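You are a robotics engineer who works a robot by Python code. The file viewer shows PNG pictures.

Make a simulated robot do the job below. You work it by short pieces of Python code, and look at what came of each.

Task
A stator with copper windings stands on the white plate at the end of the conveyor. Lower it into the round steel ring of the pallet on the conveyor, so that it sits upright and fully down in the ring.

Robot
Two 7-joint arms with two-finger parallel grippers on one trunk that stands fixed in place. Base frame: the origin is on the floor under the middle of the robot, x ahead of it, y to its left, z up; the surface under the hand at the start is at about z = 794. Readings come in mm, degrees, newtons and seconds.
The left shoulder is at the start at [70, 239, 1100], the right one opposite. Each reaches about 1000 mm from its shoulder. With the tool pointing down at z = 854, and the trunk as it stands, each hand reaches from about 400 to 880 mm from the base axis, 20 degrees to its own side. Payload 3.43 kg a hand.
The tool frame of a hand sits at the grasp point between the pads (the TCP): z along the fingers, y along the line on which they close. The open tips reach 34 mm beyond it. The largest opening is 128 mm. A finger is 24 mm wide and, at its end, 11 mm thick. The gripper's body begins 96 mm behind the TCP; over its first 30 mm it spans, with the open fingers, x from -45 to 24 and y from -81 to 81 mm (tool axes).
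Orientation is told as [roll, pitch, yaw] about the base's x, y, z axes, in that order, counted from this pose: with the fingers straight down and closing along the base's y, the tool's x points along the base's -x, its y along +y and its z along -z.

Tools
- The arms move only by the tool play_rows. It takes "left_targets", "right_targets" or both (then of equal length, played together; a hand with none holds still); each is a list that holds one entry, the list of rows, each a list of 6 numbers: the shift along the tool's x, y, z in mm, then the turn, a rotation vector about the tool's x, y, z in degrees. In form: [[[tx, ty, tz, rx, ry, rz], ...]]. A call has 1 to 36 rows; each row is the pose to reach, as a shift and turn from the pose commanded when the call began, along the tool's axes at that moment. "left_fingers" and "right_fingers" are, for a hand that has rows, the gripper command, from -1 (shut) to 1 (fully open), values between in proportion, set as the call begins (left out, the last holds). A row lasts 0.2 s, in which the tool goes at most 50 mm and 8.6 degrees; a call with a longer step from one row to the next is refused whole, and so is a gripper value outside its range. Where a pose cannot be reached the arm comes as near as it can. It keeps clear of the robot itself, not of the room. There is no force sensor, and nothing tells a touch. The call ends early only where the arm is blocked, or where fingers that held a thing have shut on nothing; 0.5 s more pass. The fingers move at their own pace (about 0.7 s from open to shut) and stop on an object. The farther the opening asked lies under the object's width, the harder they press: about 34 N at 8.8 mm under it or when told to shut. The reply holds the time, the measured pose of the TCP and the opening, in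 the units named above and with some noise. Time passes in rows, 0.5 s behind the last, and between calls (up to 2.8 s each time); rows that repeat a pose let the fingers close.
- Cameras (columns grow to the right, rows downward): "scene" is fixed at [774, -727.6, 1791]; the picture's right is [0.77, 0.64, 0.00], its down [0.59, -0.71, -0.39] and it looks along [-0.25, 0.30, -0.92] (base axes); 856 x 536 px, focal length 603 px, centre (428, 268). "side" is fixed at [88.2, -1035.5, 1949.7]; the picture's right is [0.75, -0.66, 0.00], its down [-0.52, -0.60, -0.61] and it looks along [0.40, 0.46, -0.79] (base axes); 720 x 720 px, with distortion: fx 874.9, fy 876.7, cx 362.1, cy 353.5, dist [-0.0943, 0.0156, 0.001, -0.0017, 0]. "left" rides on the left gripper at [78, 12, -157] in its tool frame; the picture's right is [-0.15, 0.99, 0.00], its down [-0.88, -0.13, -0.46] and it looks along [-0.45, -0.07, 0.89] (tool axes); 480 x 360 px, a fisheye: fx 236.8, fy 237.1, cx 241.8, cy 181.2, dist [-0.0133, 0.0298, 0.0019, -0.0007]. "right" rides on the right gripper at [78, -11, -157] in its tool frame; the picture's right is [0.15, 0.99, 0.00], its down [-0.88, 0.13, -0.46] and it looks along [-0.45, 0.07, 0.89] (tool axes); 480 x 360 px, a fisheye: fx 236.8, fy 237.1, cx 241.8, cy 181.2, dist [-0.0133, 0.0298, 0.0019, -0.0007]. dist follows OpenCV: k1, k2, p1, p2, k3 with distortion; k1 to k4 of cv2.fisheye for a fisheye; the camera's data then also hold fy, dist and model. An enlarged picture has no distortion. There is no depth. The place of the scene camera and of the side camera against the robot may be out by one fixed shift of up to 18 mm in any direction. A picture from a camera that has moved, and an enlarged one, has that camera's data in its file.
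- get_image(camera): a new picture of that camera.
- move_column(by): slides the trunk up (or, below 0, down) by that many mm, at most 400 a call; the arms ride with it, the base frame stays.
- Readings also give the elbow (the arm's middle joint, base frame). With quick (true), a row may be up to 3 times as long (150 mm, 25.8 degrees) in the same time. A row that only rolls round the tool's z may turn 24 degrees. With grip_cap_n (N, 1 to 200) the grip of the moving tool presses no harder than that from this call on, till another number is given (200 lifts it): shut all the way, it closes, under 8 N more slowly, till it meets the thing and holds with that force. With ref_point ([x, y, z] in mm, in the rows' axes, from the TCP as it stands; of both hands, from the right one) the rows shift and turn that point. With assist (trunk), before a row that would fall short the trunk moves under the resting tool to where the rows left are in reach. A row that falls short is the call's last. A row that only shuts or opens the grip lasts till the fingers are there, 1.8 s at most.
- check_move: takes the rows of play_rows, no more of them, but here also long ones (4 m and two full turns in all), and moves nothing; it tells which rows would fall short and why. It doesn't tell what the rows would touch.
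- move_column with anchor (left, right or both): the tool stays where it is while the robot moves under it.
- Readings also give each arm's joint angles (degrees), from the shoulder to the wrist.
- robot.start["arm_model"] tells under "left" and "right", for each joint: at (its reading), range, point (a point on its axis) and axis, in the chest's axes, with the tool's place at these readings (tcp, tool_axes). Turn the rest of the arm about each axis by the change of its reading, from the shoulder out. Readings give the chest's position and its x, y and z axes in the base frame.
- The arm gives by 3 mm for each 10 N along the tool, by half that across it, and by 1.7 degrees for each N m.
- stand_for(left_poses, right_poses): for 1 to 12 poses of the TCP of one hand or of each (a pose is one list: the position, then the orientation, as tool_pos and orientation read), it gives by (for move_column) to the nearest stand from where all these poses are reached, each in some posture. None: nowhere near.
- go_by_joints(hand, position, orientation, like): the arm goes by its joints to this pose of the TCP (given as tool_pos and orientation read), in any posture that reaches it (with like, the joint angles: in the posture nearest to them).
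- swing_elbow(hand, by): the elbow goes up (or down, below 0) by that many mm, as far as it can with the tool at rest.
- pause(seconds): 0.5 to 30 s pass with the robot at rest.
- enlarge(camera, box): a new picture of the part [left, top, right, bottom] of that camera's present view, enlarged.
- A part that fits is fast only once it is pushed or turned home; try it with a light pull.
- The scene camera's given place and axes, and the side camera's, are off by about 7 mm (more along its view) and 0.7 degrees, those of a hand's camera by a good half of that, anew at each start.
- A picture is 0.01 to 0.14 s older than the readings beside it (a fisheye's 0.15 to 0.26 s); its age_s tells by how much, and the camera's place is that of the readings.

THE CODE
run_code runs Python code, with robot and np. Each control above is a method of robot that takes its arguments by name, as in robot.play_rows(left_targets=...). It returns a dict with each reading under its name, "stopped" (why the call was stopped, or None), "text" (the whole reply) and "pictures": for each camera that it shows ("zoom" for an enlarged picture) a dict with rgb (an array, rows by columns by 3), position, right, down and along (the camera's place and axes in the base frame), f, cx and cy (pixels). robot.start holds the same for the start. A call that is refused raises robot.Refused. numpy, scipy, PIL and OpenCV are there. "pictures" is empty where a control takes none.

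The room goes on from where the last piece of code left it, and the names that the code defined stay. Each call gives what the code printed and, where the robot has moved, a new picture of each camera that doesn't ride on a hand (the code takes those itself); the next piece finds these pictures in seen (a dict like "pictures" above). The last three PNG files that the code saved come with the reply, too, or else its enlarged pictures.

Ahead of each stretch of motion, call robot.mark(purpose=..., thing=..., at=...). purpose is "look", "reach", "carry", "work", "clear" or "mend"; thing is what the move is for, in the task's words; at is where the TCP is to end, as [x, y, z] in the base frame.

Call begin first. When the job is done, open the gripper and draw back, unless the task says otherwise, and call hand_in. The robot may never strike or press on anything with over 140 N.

Request:
begin()

```text
The code runs in /workdir/runs/start0.
t: 0.0
left_tool_pos: [593.8, -40.3, 1098.5]
left_orientation: [0.1, 0.2, -0.1]
left_opening: 128.0
left_joint angles: [105.7, 7.2, -75.8, 78.9, -77.2, 108.3, -104.3]
left_elbow: [481.2, 263.9, 1222.9]
right_tool_pos: [407.1, -566.1, 1123.1]
right_orientation: [0.1, 0.1, 0.1]
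right_opening: 128.1
right_joint angles: [8.2, 118.5, 4.9, 102.8, 120.7, -96.0, 13.7]
right_elbow: [72.1, -615.2, 1305.1]
trunk travel left (down, up): [-580.0, 360.0]
chest position: [4.1, -1.7, 1098.9]
chest axes: [[1.0, 0.0, -0.0033], [0.0, 1.0, 0.0021], [0.0033, -0.0021, 1.0]]
at 0 s; pictures: scene, side
```

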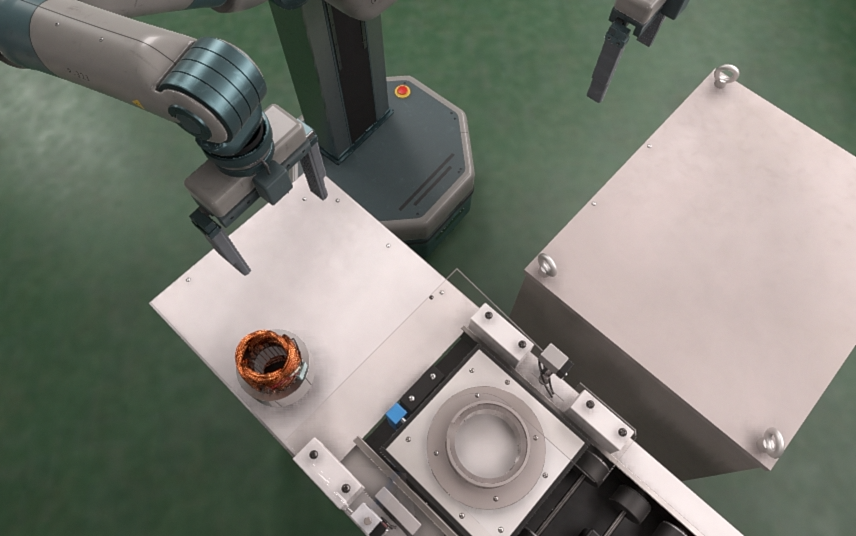

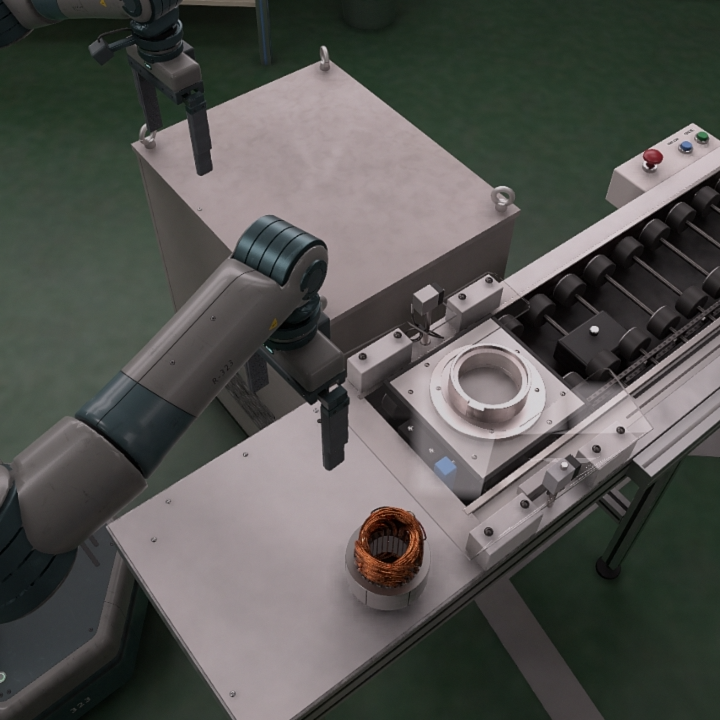

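```python
from PIL import Image
import cv2
print(robot.start.keys())
for k,p in robot.start['pictures'].items():
    print(k,{a:b for a,b in p.items() if a!='rgb'})
def save(p,n):
    Image.fromarray(p['rgb']).save(n)
z={}
z['s1']=robot.enlarge(camera='scene',box=[215,310,335,420])['pictures']['zoom']
z['s2']=robot.enlarge(camera='side',box=[325,495,450,620])['pictures']['zoom']
for k in z:
    print(k,z[k]['rgb'].shape,{a:b for a,b in z[k].items() if a!='rgb'})
    save(z[k],k+'.png')
print(robot.start['arm_model'])
```

```text
dict_keys(['stopped', 'text', 't', 'left_tool_pos', 'left_orientation', 'left_opening', 'left_joint angles', 'left_elbow', 'right_tool_pos', 'right_orientation', 'right_opening', 'right_joint angles', 'right_elbow', 'trunk travel left (down, up)', 'chest position', 'chest axes', 'pictures', 'arm_model'])
scene {'position': array([ 774. , -727.6, 1791. ]), 'right': array([0.769 , 0.6392, 0.    ]), 'down': array([ 0.5886, -0.7081, -0.3902]), 'along': array([-0.2494,  0.3   , -0.9207]), 'f': 602.7, 'cx': 428.0, 'cy': 268.0, 'age_s': 0.081}
right {'position': array([ 329.3, -576.4, 1278.6]), 'right': array([-0.1453,  0.9894,  0.0023]), 'down': array([0.8805, 0.1283, 0.4563]), 'along': array([ 0.4512,  0.0683, -0.8898]), 'f': 236.8, 'cx': 241.8, 'cy': 181.2, 'fy': 237.1, 'dist': array([-0.0133,  0.0298,  0.0019, -0.0007]), 'model': 'fisheye', 'age_s': 0.237}
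left {'position': array([ 515.4,  -28.3, 1257. ]), 'right': array([0.1466, 0.9891, 0.0017]), 'down': array([ 0.8812, -0.1314,  0.4541]), 'along': array([ 0.4494, -0.0651, -0.891 ]), 'f': 236.8, 'cx': 241.8, 'cy': 181.2, 'fy': 237.1, 'dist': array([-0.0133,  0.0298,  0.0019, -0.0007]), 'model': 'fisheye', 'age_s': 0.212}
side {'position': array([   88.2, -1035.5,  1949.7]), 'right': array([ 0.7524, -0.6588,  0.    ]), 'down': array([-0.5236, -0.598 , -0.6069]), 'along': array([ 0.3998,  0.4566, -0.7948]), 'f': 874.9, 'cx': 362.1, 'cy': 353.5, 'fy': 876.7, 'dist': array([-0.0943,  0.0156,  0.001 , -0.0017,  0.    ]), 'model': 'radial', 'age_s': 0.071}
s1 (536, 856, 3) {'position': array([ 774. , -727.6, 1791. ]), 'right': array([0.769 , 0.6392, 0.    ]), 'down': array([ 0.5886, -0.7081, -0.3902]), 'along': array([-0.2494,  0.3   , -0.9207]), 'f': 2936.7, 'cx': 1173.5, 'cy': -204.7, 'age_s': 0.081}
s2 (720, 720, 3) {'position': array([   88.2, -1035.5,  1949.7]), 'right': array([ 0.7524, -0.6588,  0.    ]), 'down': array([-0.5236, -0.598 , -0.6069]), 'along': array([ 0.3998,  0.4566, -0.7948]), 'f': 4964.9, 'cx': 213.2, 'cy': -803.1, 'age_s': 0.071}
{'left': {'at': [105.73, 7.19, -75.78, 78.85, -77.21, 108.34, -104.3], 'range': [[-66.0, 170.0], [-23.0, 147.0], [-147.0, 147.0], [2.0, 144.0], [-164.0, 164.0], [-115.0, 115.0], [-172.0, 172.0]], 'point': [[66.3, 165.6, 0.2], [66.3, 241.7, 0.1], [189.0, 257.9, 35.0], [476.7, 264.2, 125.4], [532.0, 175.4, 166.8], [585.3, -34.9, 239.8], [585.6, -35.1, 184.8]], 'axis': [[0.0, -1.0, 0.0021], [-0.2744, 0.002, 0.9616], [-0.9541, -0.1257, -0.272], [0.2955, -0.2456, -0.9232], [-0.2328, 0.9187, -0.3189], [0.969, 0.2471, 0.0047], [-0.0056, 0.0032, 1.0]], 'slides': [False, False, False, False, False, False, False], 'tcp': [586.6, -35.7, 3.8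], 'tool_axes': [[-1.0, -0.0002, -0.0056], [-0.0001, 1.0, -0.0032], [0.0056, -0.0032, -1.0]]}, 'right': {'at': [8.21, 118.53, 4.94, 102.81, 120.71, -96.01, 13.67], 'range': [[-66.0, 170.0], [-23.0, 147.0], [-147.0, 147.0], [2.0, 144.0], [-164.0, 164.0], [-115.0, 115.0], [-172.0, 172.0]], 'point': [[66.3, -161.0, 0.9], [66.3, -237.1, 1.1], [57.4, -349.9, 62.0], [68.3, -611.7, 211.5], [177.1, -614.0, 240.0], [398.2, -560.2, 265.1], [398.5, -560.4, 210.1]], 'axis': [[0.0, -1.0, 0.0021], [-0.9893, -0.0003, -0.146], [-0.0698, -0.8776, 0.4744], [-0.213, 0.4777, 0.8523], [0.9658, 0.2351, 0.1096], [0.236, -0.9717, 0.0044], [0.0057, -0.0031, -1.0]], 'slides': [False, False, False, False, False, False, False], 'tcp': [399.5, -561.0, 29.1], 'tool_axes': [[-1.0, 0.0002, -0.0057], [0.0002, 1.0, -0.0031], [0.0057, -0.0031, -1.0]]}}
at 0 s; pictures: s1.png, s2.png
```

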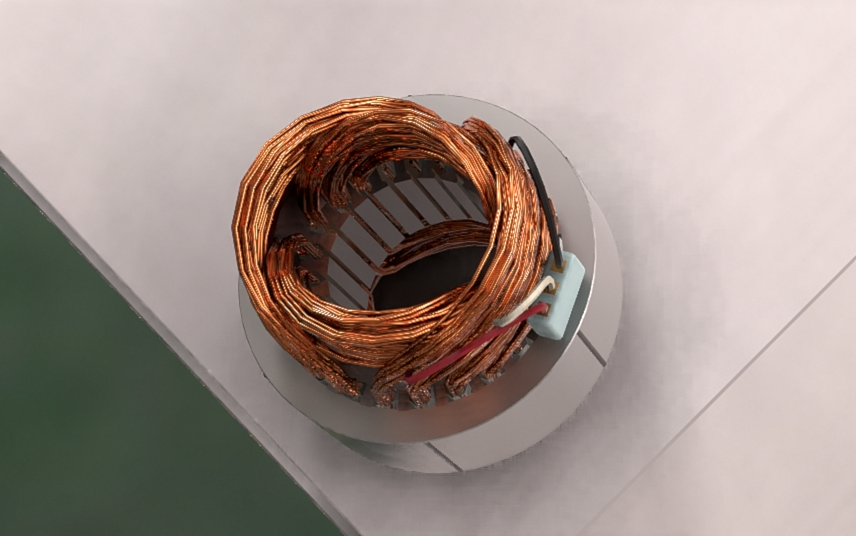

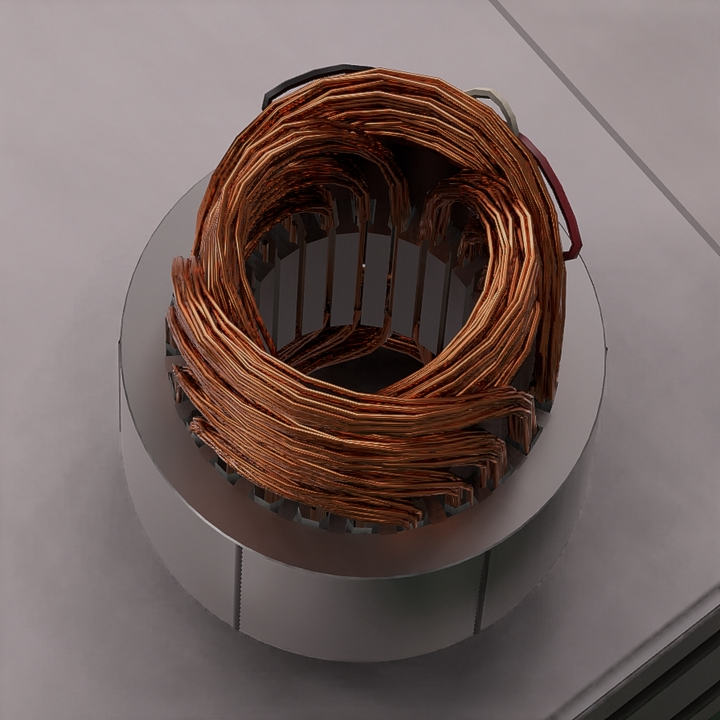

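```python
z['r1']=robot.enlarge(camera='scene',box=[410,375,565,520])['pictures']['zoom']
z['r2']=robot.enlarge(camera='side',box=[420,320,560,460])['pictures']['zoom']
for k in ['r1','r2']:
    print(k,z[k]['rgb'].shape,{a:b for a,b in z[k].items() if a!='rgb'})
    save(z[k],k+'.png')
z['h0']=robot.get_image(camera='right')['pictures']['right']
Image.fromarray(z['h0']['rgb']).resize((960,720),Image.LANCZOS).save('h0.png')
```

```text
r1 (536, 856, 3) {'position': array([ 774. , -727.6, 1791. ]), 'right': array([0.769 , 0.6392, 0.    ]), 'down': array([ 0.5886, -0.7081, -0.3902]), 'along': array([-0.2494,  0.3   , -0.9207]), 'f': 2227.8, 'cx': 208.1, 'cy': -395.5, 'age_s': 0.081}
r2 (720, 720, 3) {'position': array([   88.2, -1035.5,  1949.7]), 'right': array([ 0.7524, -0.6588,  0.    ]), 'down': array([-0.5236, -0.598 , -0.6069]), 'along': array([ 0.3998,  0.4566, -0.7948]), 'f': 4454.1, 'cx': -295.1, 'cy': 173.5, 'age_s': 0.071}
at 0 s; pictures: r1.png, r2.png, h0.png
```

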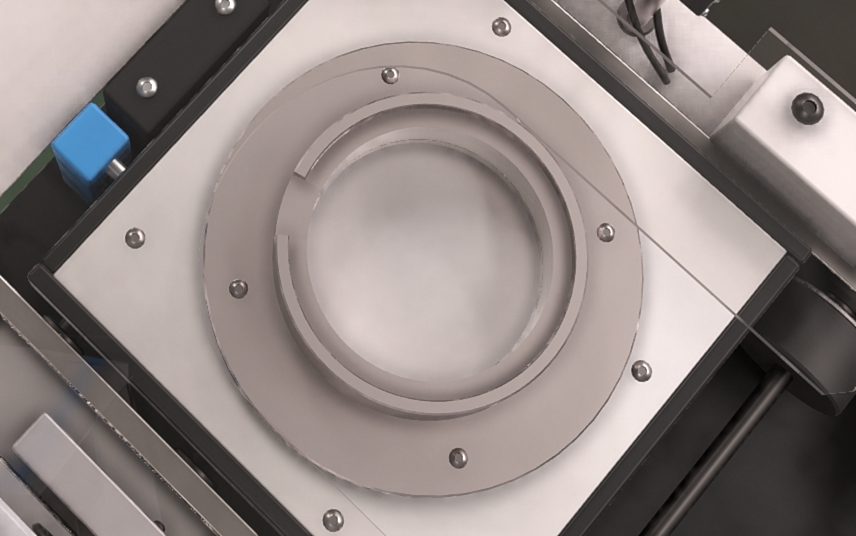

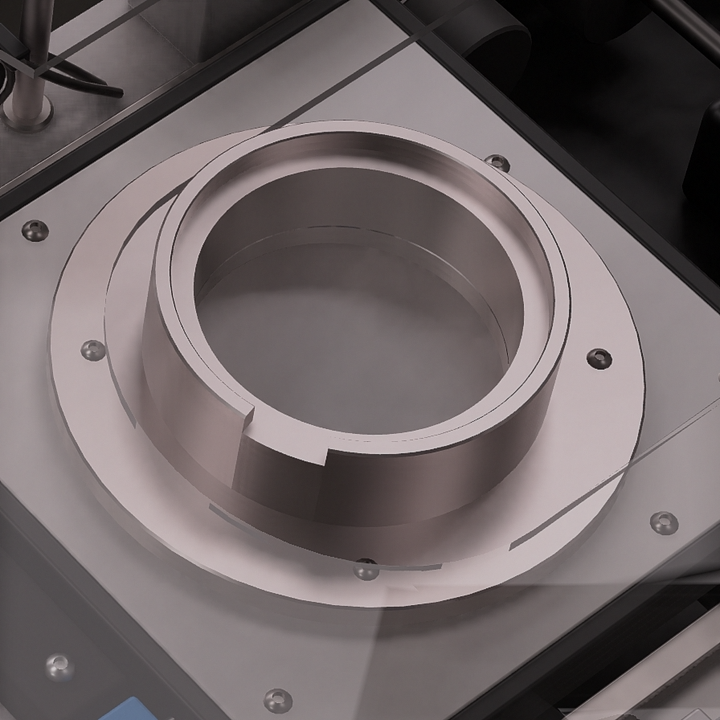

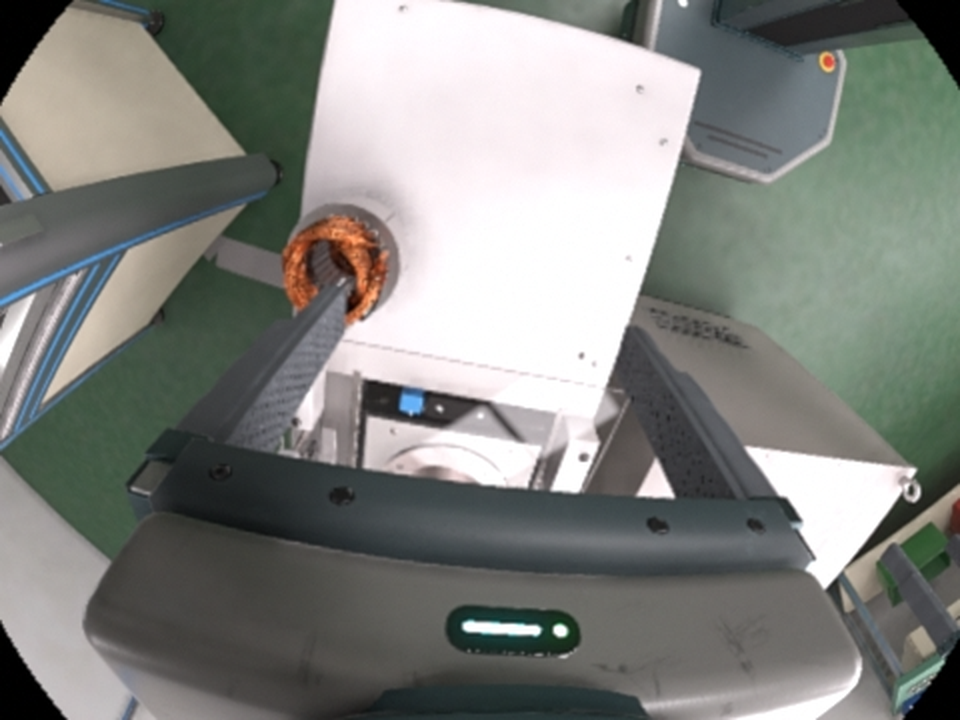

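```python
from scipy.optimize import least_squares
from scipy.spatial.transform import Rotation as Rot
def camR(p):
    R=np.array([p['right'],p['down'],p['along']],float)
    U,S,Vt=np.linalg.svd(R); return U@Vt
def proj(p,X):
    X=np.atleast_2d(np.array(X,float)); c=(X-np.array(p['position']))@camR(p).T
    x=c[:,0]/c[:,2]; y=c[:,1]/c[:,2]
    m=p.get('model'); fx=p['f']; fy=p.get('fy',fx)
    if m=='fisheye':
        r=np.hypot(c[:,0],c[:,1]); th=np.arctan2(r,c[:,2]); k=p['dist']
        td=th*(1+k[0]*th**2+k[1]*th**4+k[2]*th**6+k[3]*th**8)
        x=c[:,0]/np.maximum(r,1e-9)*td; y=c[:,1]/np.maximum(r,1e-9)*td
    elif m=='radial':
        k1,k2,p1,p2,k3=p['dist']; r2=x*x+y*y; s=1+k1*r2+k2*r2**2+k3*r2**3
        x,y=x*s+2*p1*x*y+p2*(r2+2*x*x), y*s+p1*(r2+2*y*y)+2*p2*x*y
    return np.stack([fx*x+p['cx'],fy*y+p['cy']],1)
def ray(p,uv):
    uv=np.atleast_2d(np.array(uv,float)); fx=p['f']; fy=p.get('fy',fx)
    K=np.array([[fx,0,p['cx']],[0,fy,p['cy']],[0,0,1]]); m=p.get('model')
    if m=='fisheye': n=cv2.fisheye.undistortPoints(uv.reshape(-1,1,2),K,np.array(p['dist'],float)).reshape(-1,2)
    elif m=='radial': n=cv2.undistortPoints(uv.reshape(-1,1,2),K,np.array(p['dist'],float)).reshape(-1,2)
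    else: n=np.stack([(uv[:,0]-p['cx'])/fx,(uv[:,1]-p['cy'])/fy],1)
    d=np.c_[n,np.ones(len(n))]@camR(p); return d/np.linalg.norm(d,axis=1)[:,None]
def onz(p,uv,zz):
    d=ray(p,uv); o=np.array(p['position']); return o+d*((zz-o[2])/d[:,2])[:,None]
def tri(obs):
    A=np.zeros((3,3));b=np.zeros(3)
    for p,uv in obs:
        d=ray(p,uv)[0];M=np.eye(3)-np.outer(d,d);A+=M;b+=M@np.array(p['position'])
    X=np.linalg.solve(A,b)
    return X,[np.linalg.norm(np.cross(X-np.array(p['position']),ray(p,uv)[0])) for p,uv in obs]
def circ(P):
    A=np.c_[2*P[:,:2],np.ones(len(P))];s=np.linalg.lstsq(A,(P[:,:2]**2).sum(1),rcond=None)[0]
    r=np.sqrt(s[2]+s[0]**2+s[1]**2);return s[:2],r,np.std(np.linalg.norm(P[:,:2]-s[:2],axis=1))
np.set_printoptions(precision=2,suppress=True)
s1top=[(410,95),(470,98),(530,122),(567,158),(592,215),(594,270),(579,332),(520,402),(428,441),(340,434),(264,376),(240,310)]
s2top=[(205,178),(150,240),(120,340),(140,440),(238,543),(360,577),(488,551),(580,455),(606,350),(582,255)]
r1out=[(430,92),(500,108),(560,165),(587,255),(560,350),(500,401),(430,416),(350,390),(295,325),(276,250),(310,150),(360,108)]
r2out=[(335,120),(430,135),(520,190),(570,290),(545,380),(470,438),(390,455),(330,449),(250,414),(180,345),(155,270),(185,185),(260,132)]
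for zz in [820,840,860,880]:
    print(zz,'stator',circ(onz(z['s1'],s1top,zz)),circ(onz(z['s2'],s2top,zz)))
for zz in [780,800,820,840]:
    print(zz,'ring',circ(onz(z['r1'],r1out,zz)),circ(onz(z['r2'],r2out,zz)))
# screws
for a,b in [((390,75),(93,350)),((238,288),(366,569)),((458,458),(599,358)),((605,232),(497,163)),((501,27),(35,231)),((135,238),(278,701)),((333,520),(664,523))]:
    print(tri([(z['r1'],a),(z['r2'],b)]))
S=robot.start['pictures']
for a,b in [((188,280),(233,694)),((304,199),(153,540)),((338,200),(168,501)),((388,245),(246,455))]:
    print('plate',tri([(S['scene'],a),(S['side'],b)]))
```

```text
820 stator (array([ 425.11, -705.59]), np.float64(59.94301282376915), np.float64(0.27410295906725185)) (array([ 452.39, -674.98]), np.float64(59.03721602959443), np.float64(0.2805344601372248))
840 stator (array([ 432.29, -706.05]), np.float64(58.70834726612373), np.float64(0.268457172062772)) (array([ 445.94, -681.37]), np.float64(57.99203206874678), np.float64(0.2755679299054791))
860 stator (array([ 439.48, -706.5 ]), np.float64(57.47368170847752), np.float64(0.262811385058317)) (array([ 439.49, -687.75]), np.float64(56.94684810787179), np.float64(0.2706013996738014))
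880 stator (array([ 446.67, -706.95]), np.float64(56.239016150835624), np.float64(0.257165598053846)) (array([ 433.04, -694.13]), np.float64(55.901664147000204), np.float64(0.2656348694420973))
780 ring (array([ 772.21, -571.71]), np.float64(68.60137857236668), np.float64(0.5244538624499719)) (array([ 808.07, -537.29]), np.float64(66.94024800542503), np.float64(0.6316805051917206))
800 ring (array([ 772.25, -574.79]), np.float64(67.2442790951705), np.float64(0.5140789096814317)) (array([ 795.77, -545.81]), np.float64(65.79567678194317), np.float64(0.6208797784208797))
820 ring (array([ 772.28, -577.88]), np.float64(65.88717961797902), np.float64(0.5037039569128671)) (array([ 783.46, -554.33]), np.float64(64.65110555845827), np.float64(0.6100790516500574))
840 ring (array([ 772.32, -580.96]), np.float64(64.53008014077268), np.float64(0.49332900414431363)) (array([ 771.15, -562.85]), np.float64(63.506534334966034), np.float64(0.5992783248792511))
(array([ 709.63, -521.17,  809.45]), [np.float64(8.594244612660633), np.float64(8.594244612660875)])
(array([ 715.25, -633.5 ,  810.82]), [np.float64(8.74947969024886), np.float64(8.749479690248682)])
(array([ 827.43, -627.25,  809.49]), [np.float64(9.002243437641818), np.float64(9.002243437641757)])
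(array([ 827.87, -546.32,  847.55]), [np.float64(15.620529949146412), np.float64(15.620529949146494)])
(array([ 734.15, -470.14,  798.09]), [np.float64(8.491888555664005), np.float64(8.491888555664024)])
(array([ 667.34, -644.91,  800.98]), [np.float64(8.869566839461543), np.float64(8.869566839461477)])
(array([ 802.74, -678.21,  799.77]), [np.float64(9.092090491554417), np.float64(9.09209049155462)])
plate (array([ 182.27, -685.6 ,  788.78]), [np.float64(8.979478103575852), np.float64(8.979478103575797)])
plate (array([ 224.35, -432.57,  786.25]), [np.float64(9.039372520960848), np.float64(9.039372520960931)])
plate (array([ 276.04, -393.26,  786.07]), [np.float64(8.362864414739178), np.float64(8.362864414739196)])
plate (array([ 411.75, -403.97,  784.33]), [np.float64(7.425930994581969), np.float64(7.425930994582048)])
at 0 s; pictures: none, as the robot has not moved
```

```python
z['hs']=robot.enlarge(camera='right',box=[125,90,215,170])['pictures']['zoom']
z['hp']=robot.enlarge(camera='right',box=[150,160,330,260])['pictures']['zoom']
z['l0']=robot.get_image(camera='left')['pictures']['left']
for k in ['hs','hp']:
    print(k,z[k]['rgb'].shape,{a:b for a,b in z[k].items() if a!='rgb'})
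    Image.fromarray(z[k]['rgb']).resize((960,720),Image.LANCZOS).save(k+'.png')
Image.fromarray(z['l0']['rgb']).resize((960,720),Image.LANCZOS).save('l0.png')
```

```text
hs (480, 480, 3) {'position': array([ 329.3, -576.4, 1278.6]), 'right': array([-0.15,  0.99,  0.  ]), 'down': array([0.88, 0.13, 0.46]), 'along': array([ 0.45,  0.07, -0.89]), 'f': 1051.5, 'cx': 599.4, 'cy': 498.6, 'age_s': 0.237}
hp (480, 480, 3) {'position': array([ 329.3, -576.4, 1278.6]), 'right': array([-0.15,  0.99,  0.  ]), 'down': array([0.88, 0.13, 0.46]), 'along': array([ 0.45,  0.07, -0.89]), 'f': 575.6, 'cx': 245.1, 'cy': 161.9, 'age_s': 0.237}
at 0 s; pictures: hs.png, hp.png, l0.png
```

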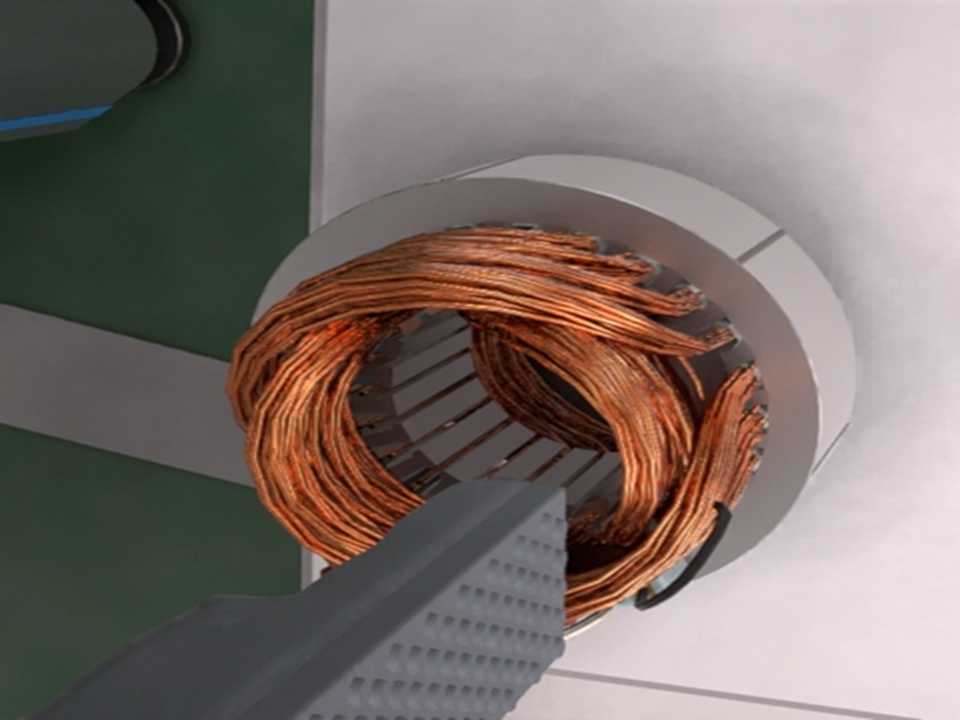

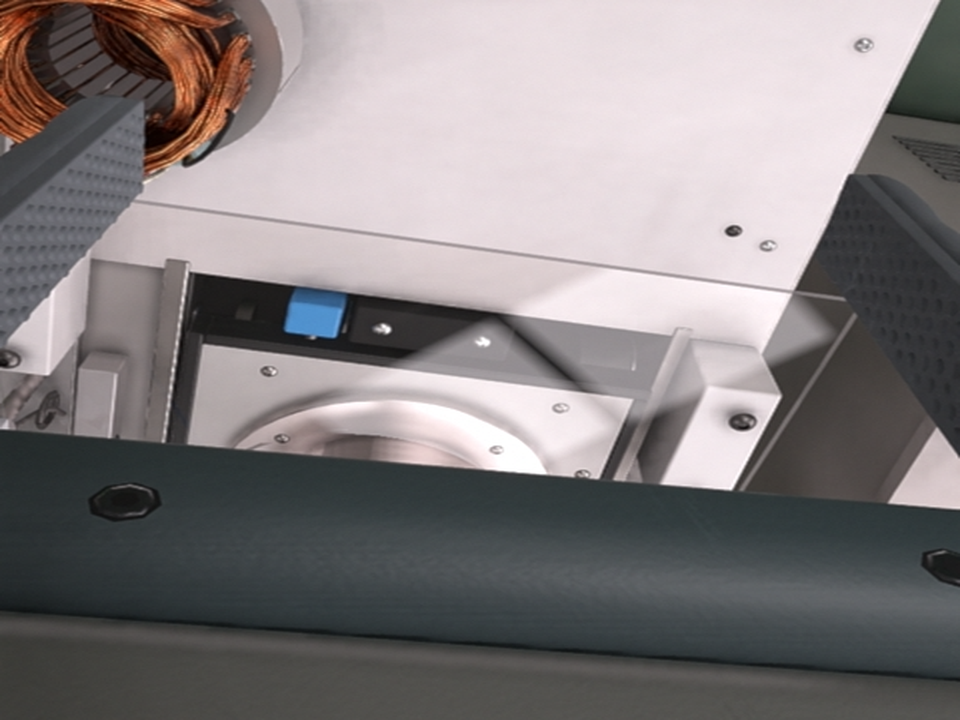

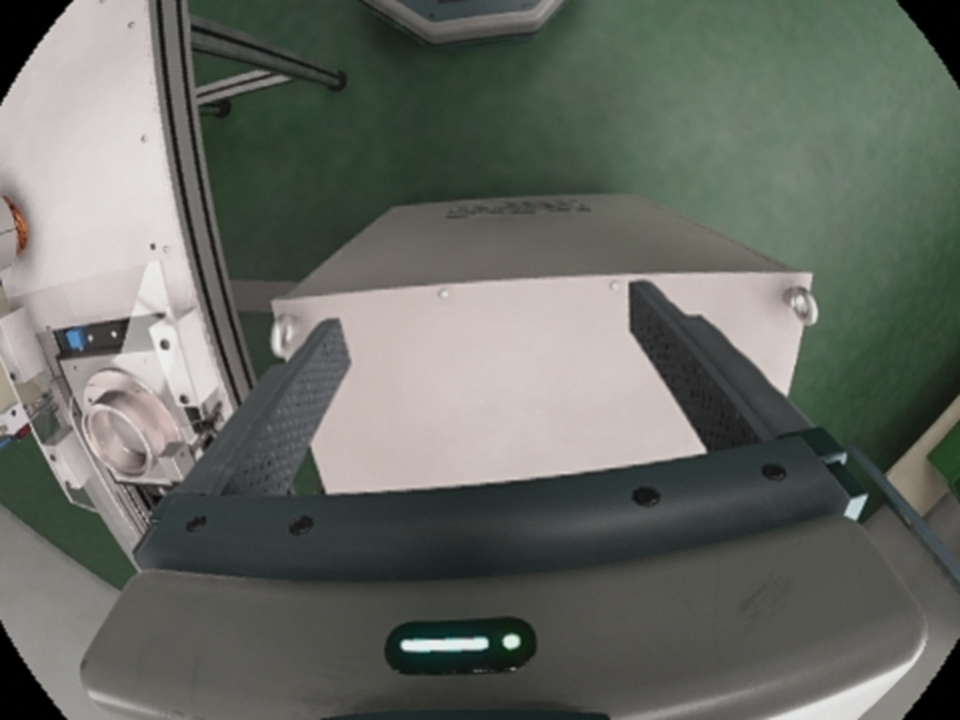

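```python
z['c1']=robot.enlarge(camera='scene',box=[280,255,680,535])['pictures']['zoom']
z['c2']=robot.enlarge(camera='side',box=[340,260,670,590])['pictures']['zoom']
z['c3']=robot.enlarge(camera='left',box=[0,120,130,270])['pictures']['zoom']
def save2(p,n,s=2):
    im=Image.fromarray(p['rgb']); im.resize((im.width*s,im.height*s),Image.LANCZOS).save(n)
save2(z['c1'],'c1.png');save2(z['c2'],'c2.png');save2(z['c3'],'c3.png')
```

```text
at 0 s; pictures: c1.png, c2.png, c3.png
```

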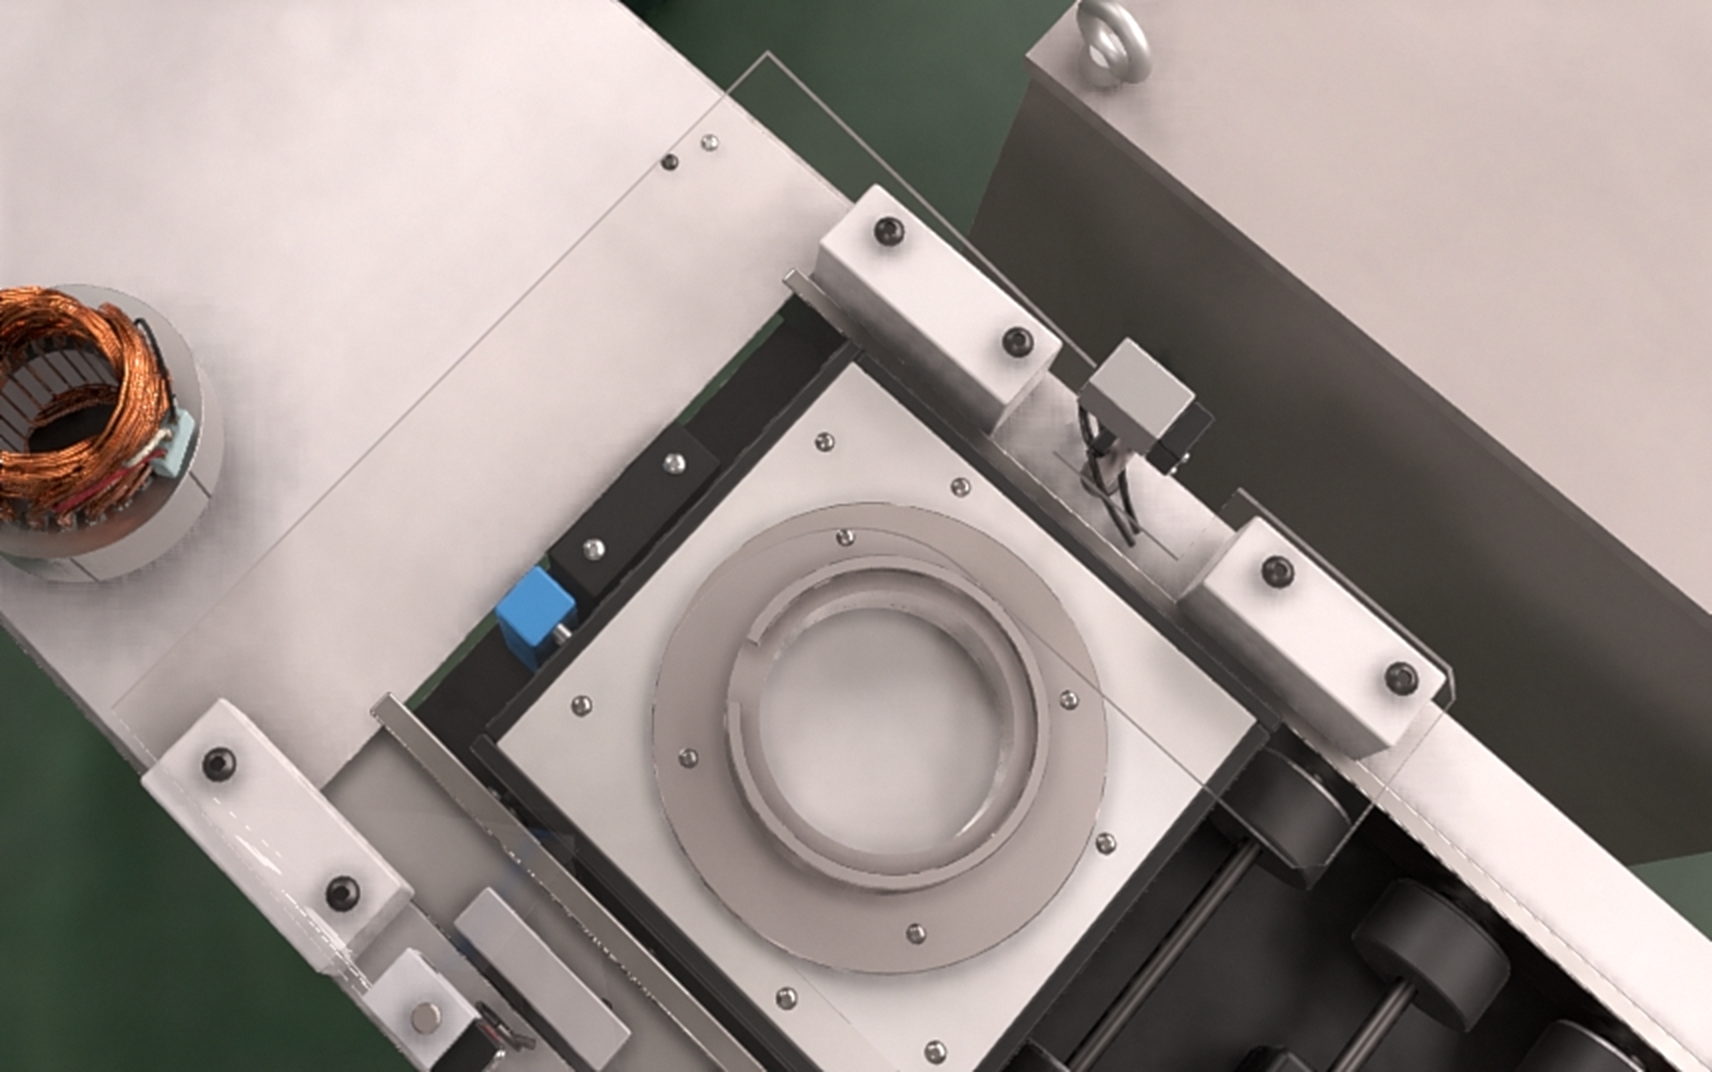

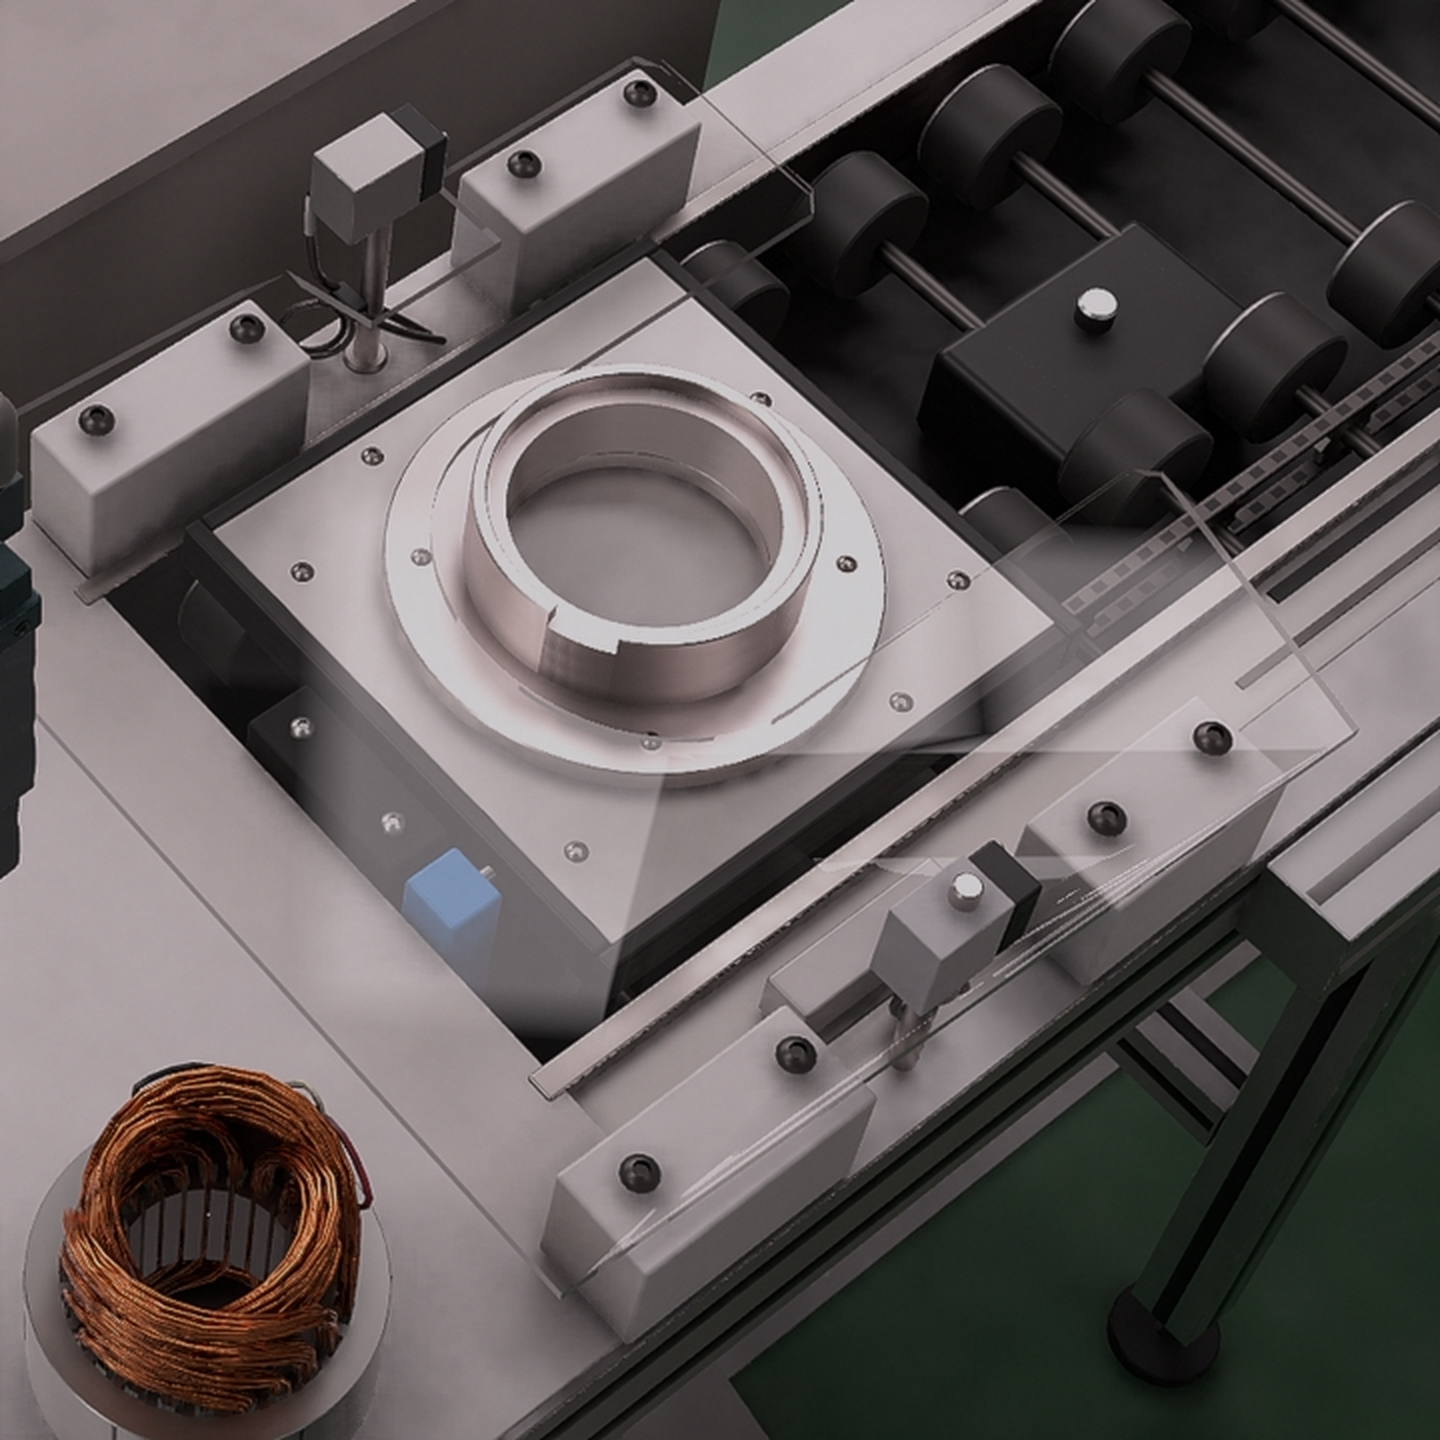

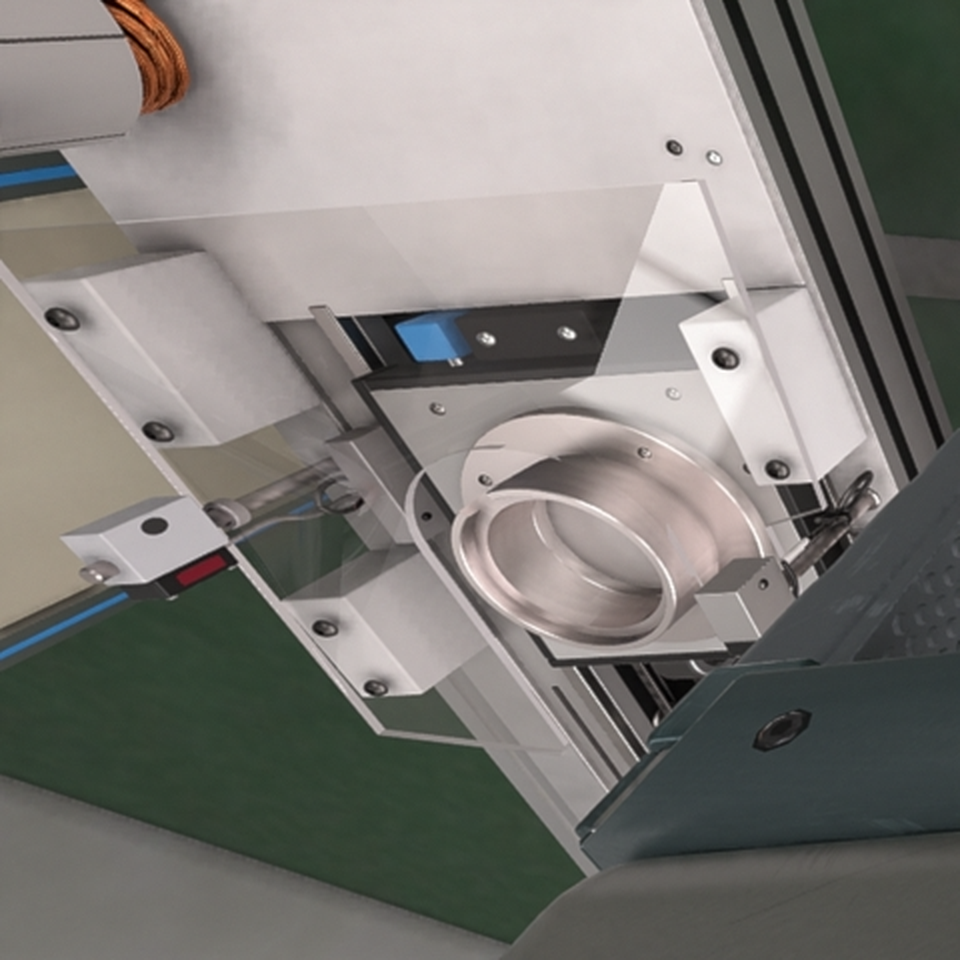

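```python
z['f1']=robot.enlarge(camera='scene',box=[170,130,360,290])['pictures']['zoom']
z['f2']=robot.enlarge(camera='side',box=[225,335,370,480])['pictures']['zoom']
z['f3']=robot.enlarge(camera='right',box=[140,0,360,220])['pictures']['zoom']
save2(z['f1'],'f1.png');save2(z['f2'],'f2.png');save2(z['f3'],'f3.png',3)
```

```text
at 0 s; pictures: f1.png, f2.png, f3.png
```

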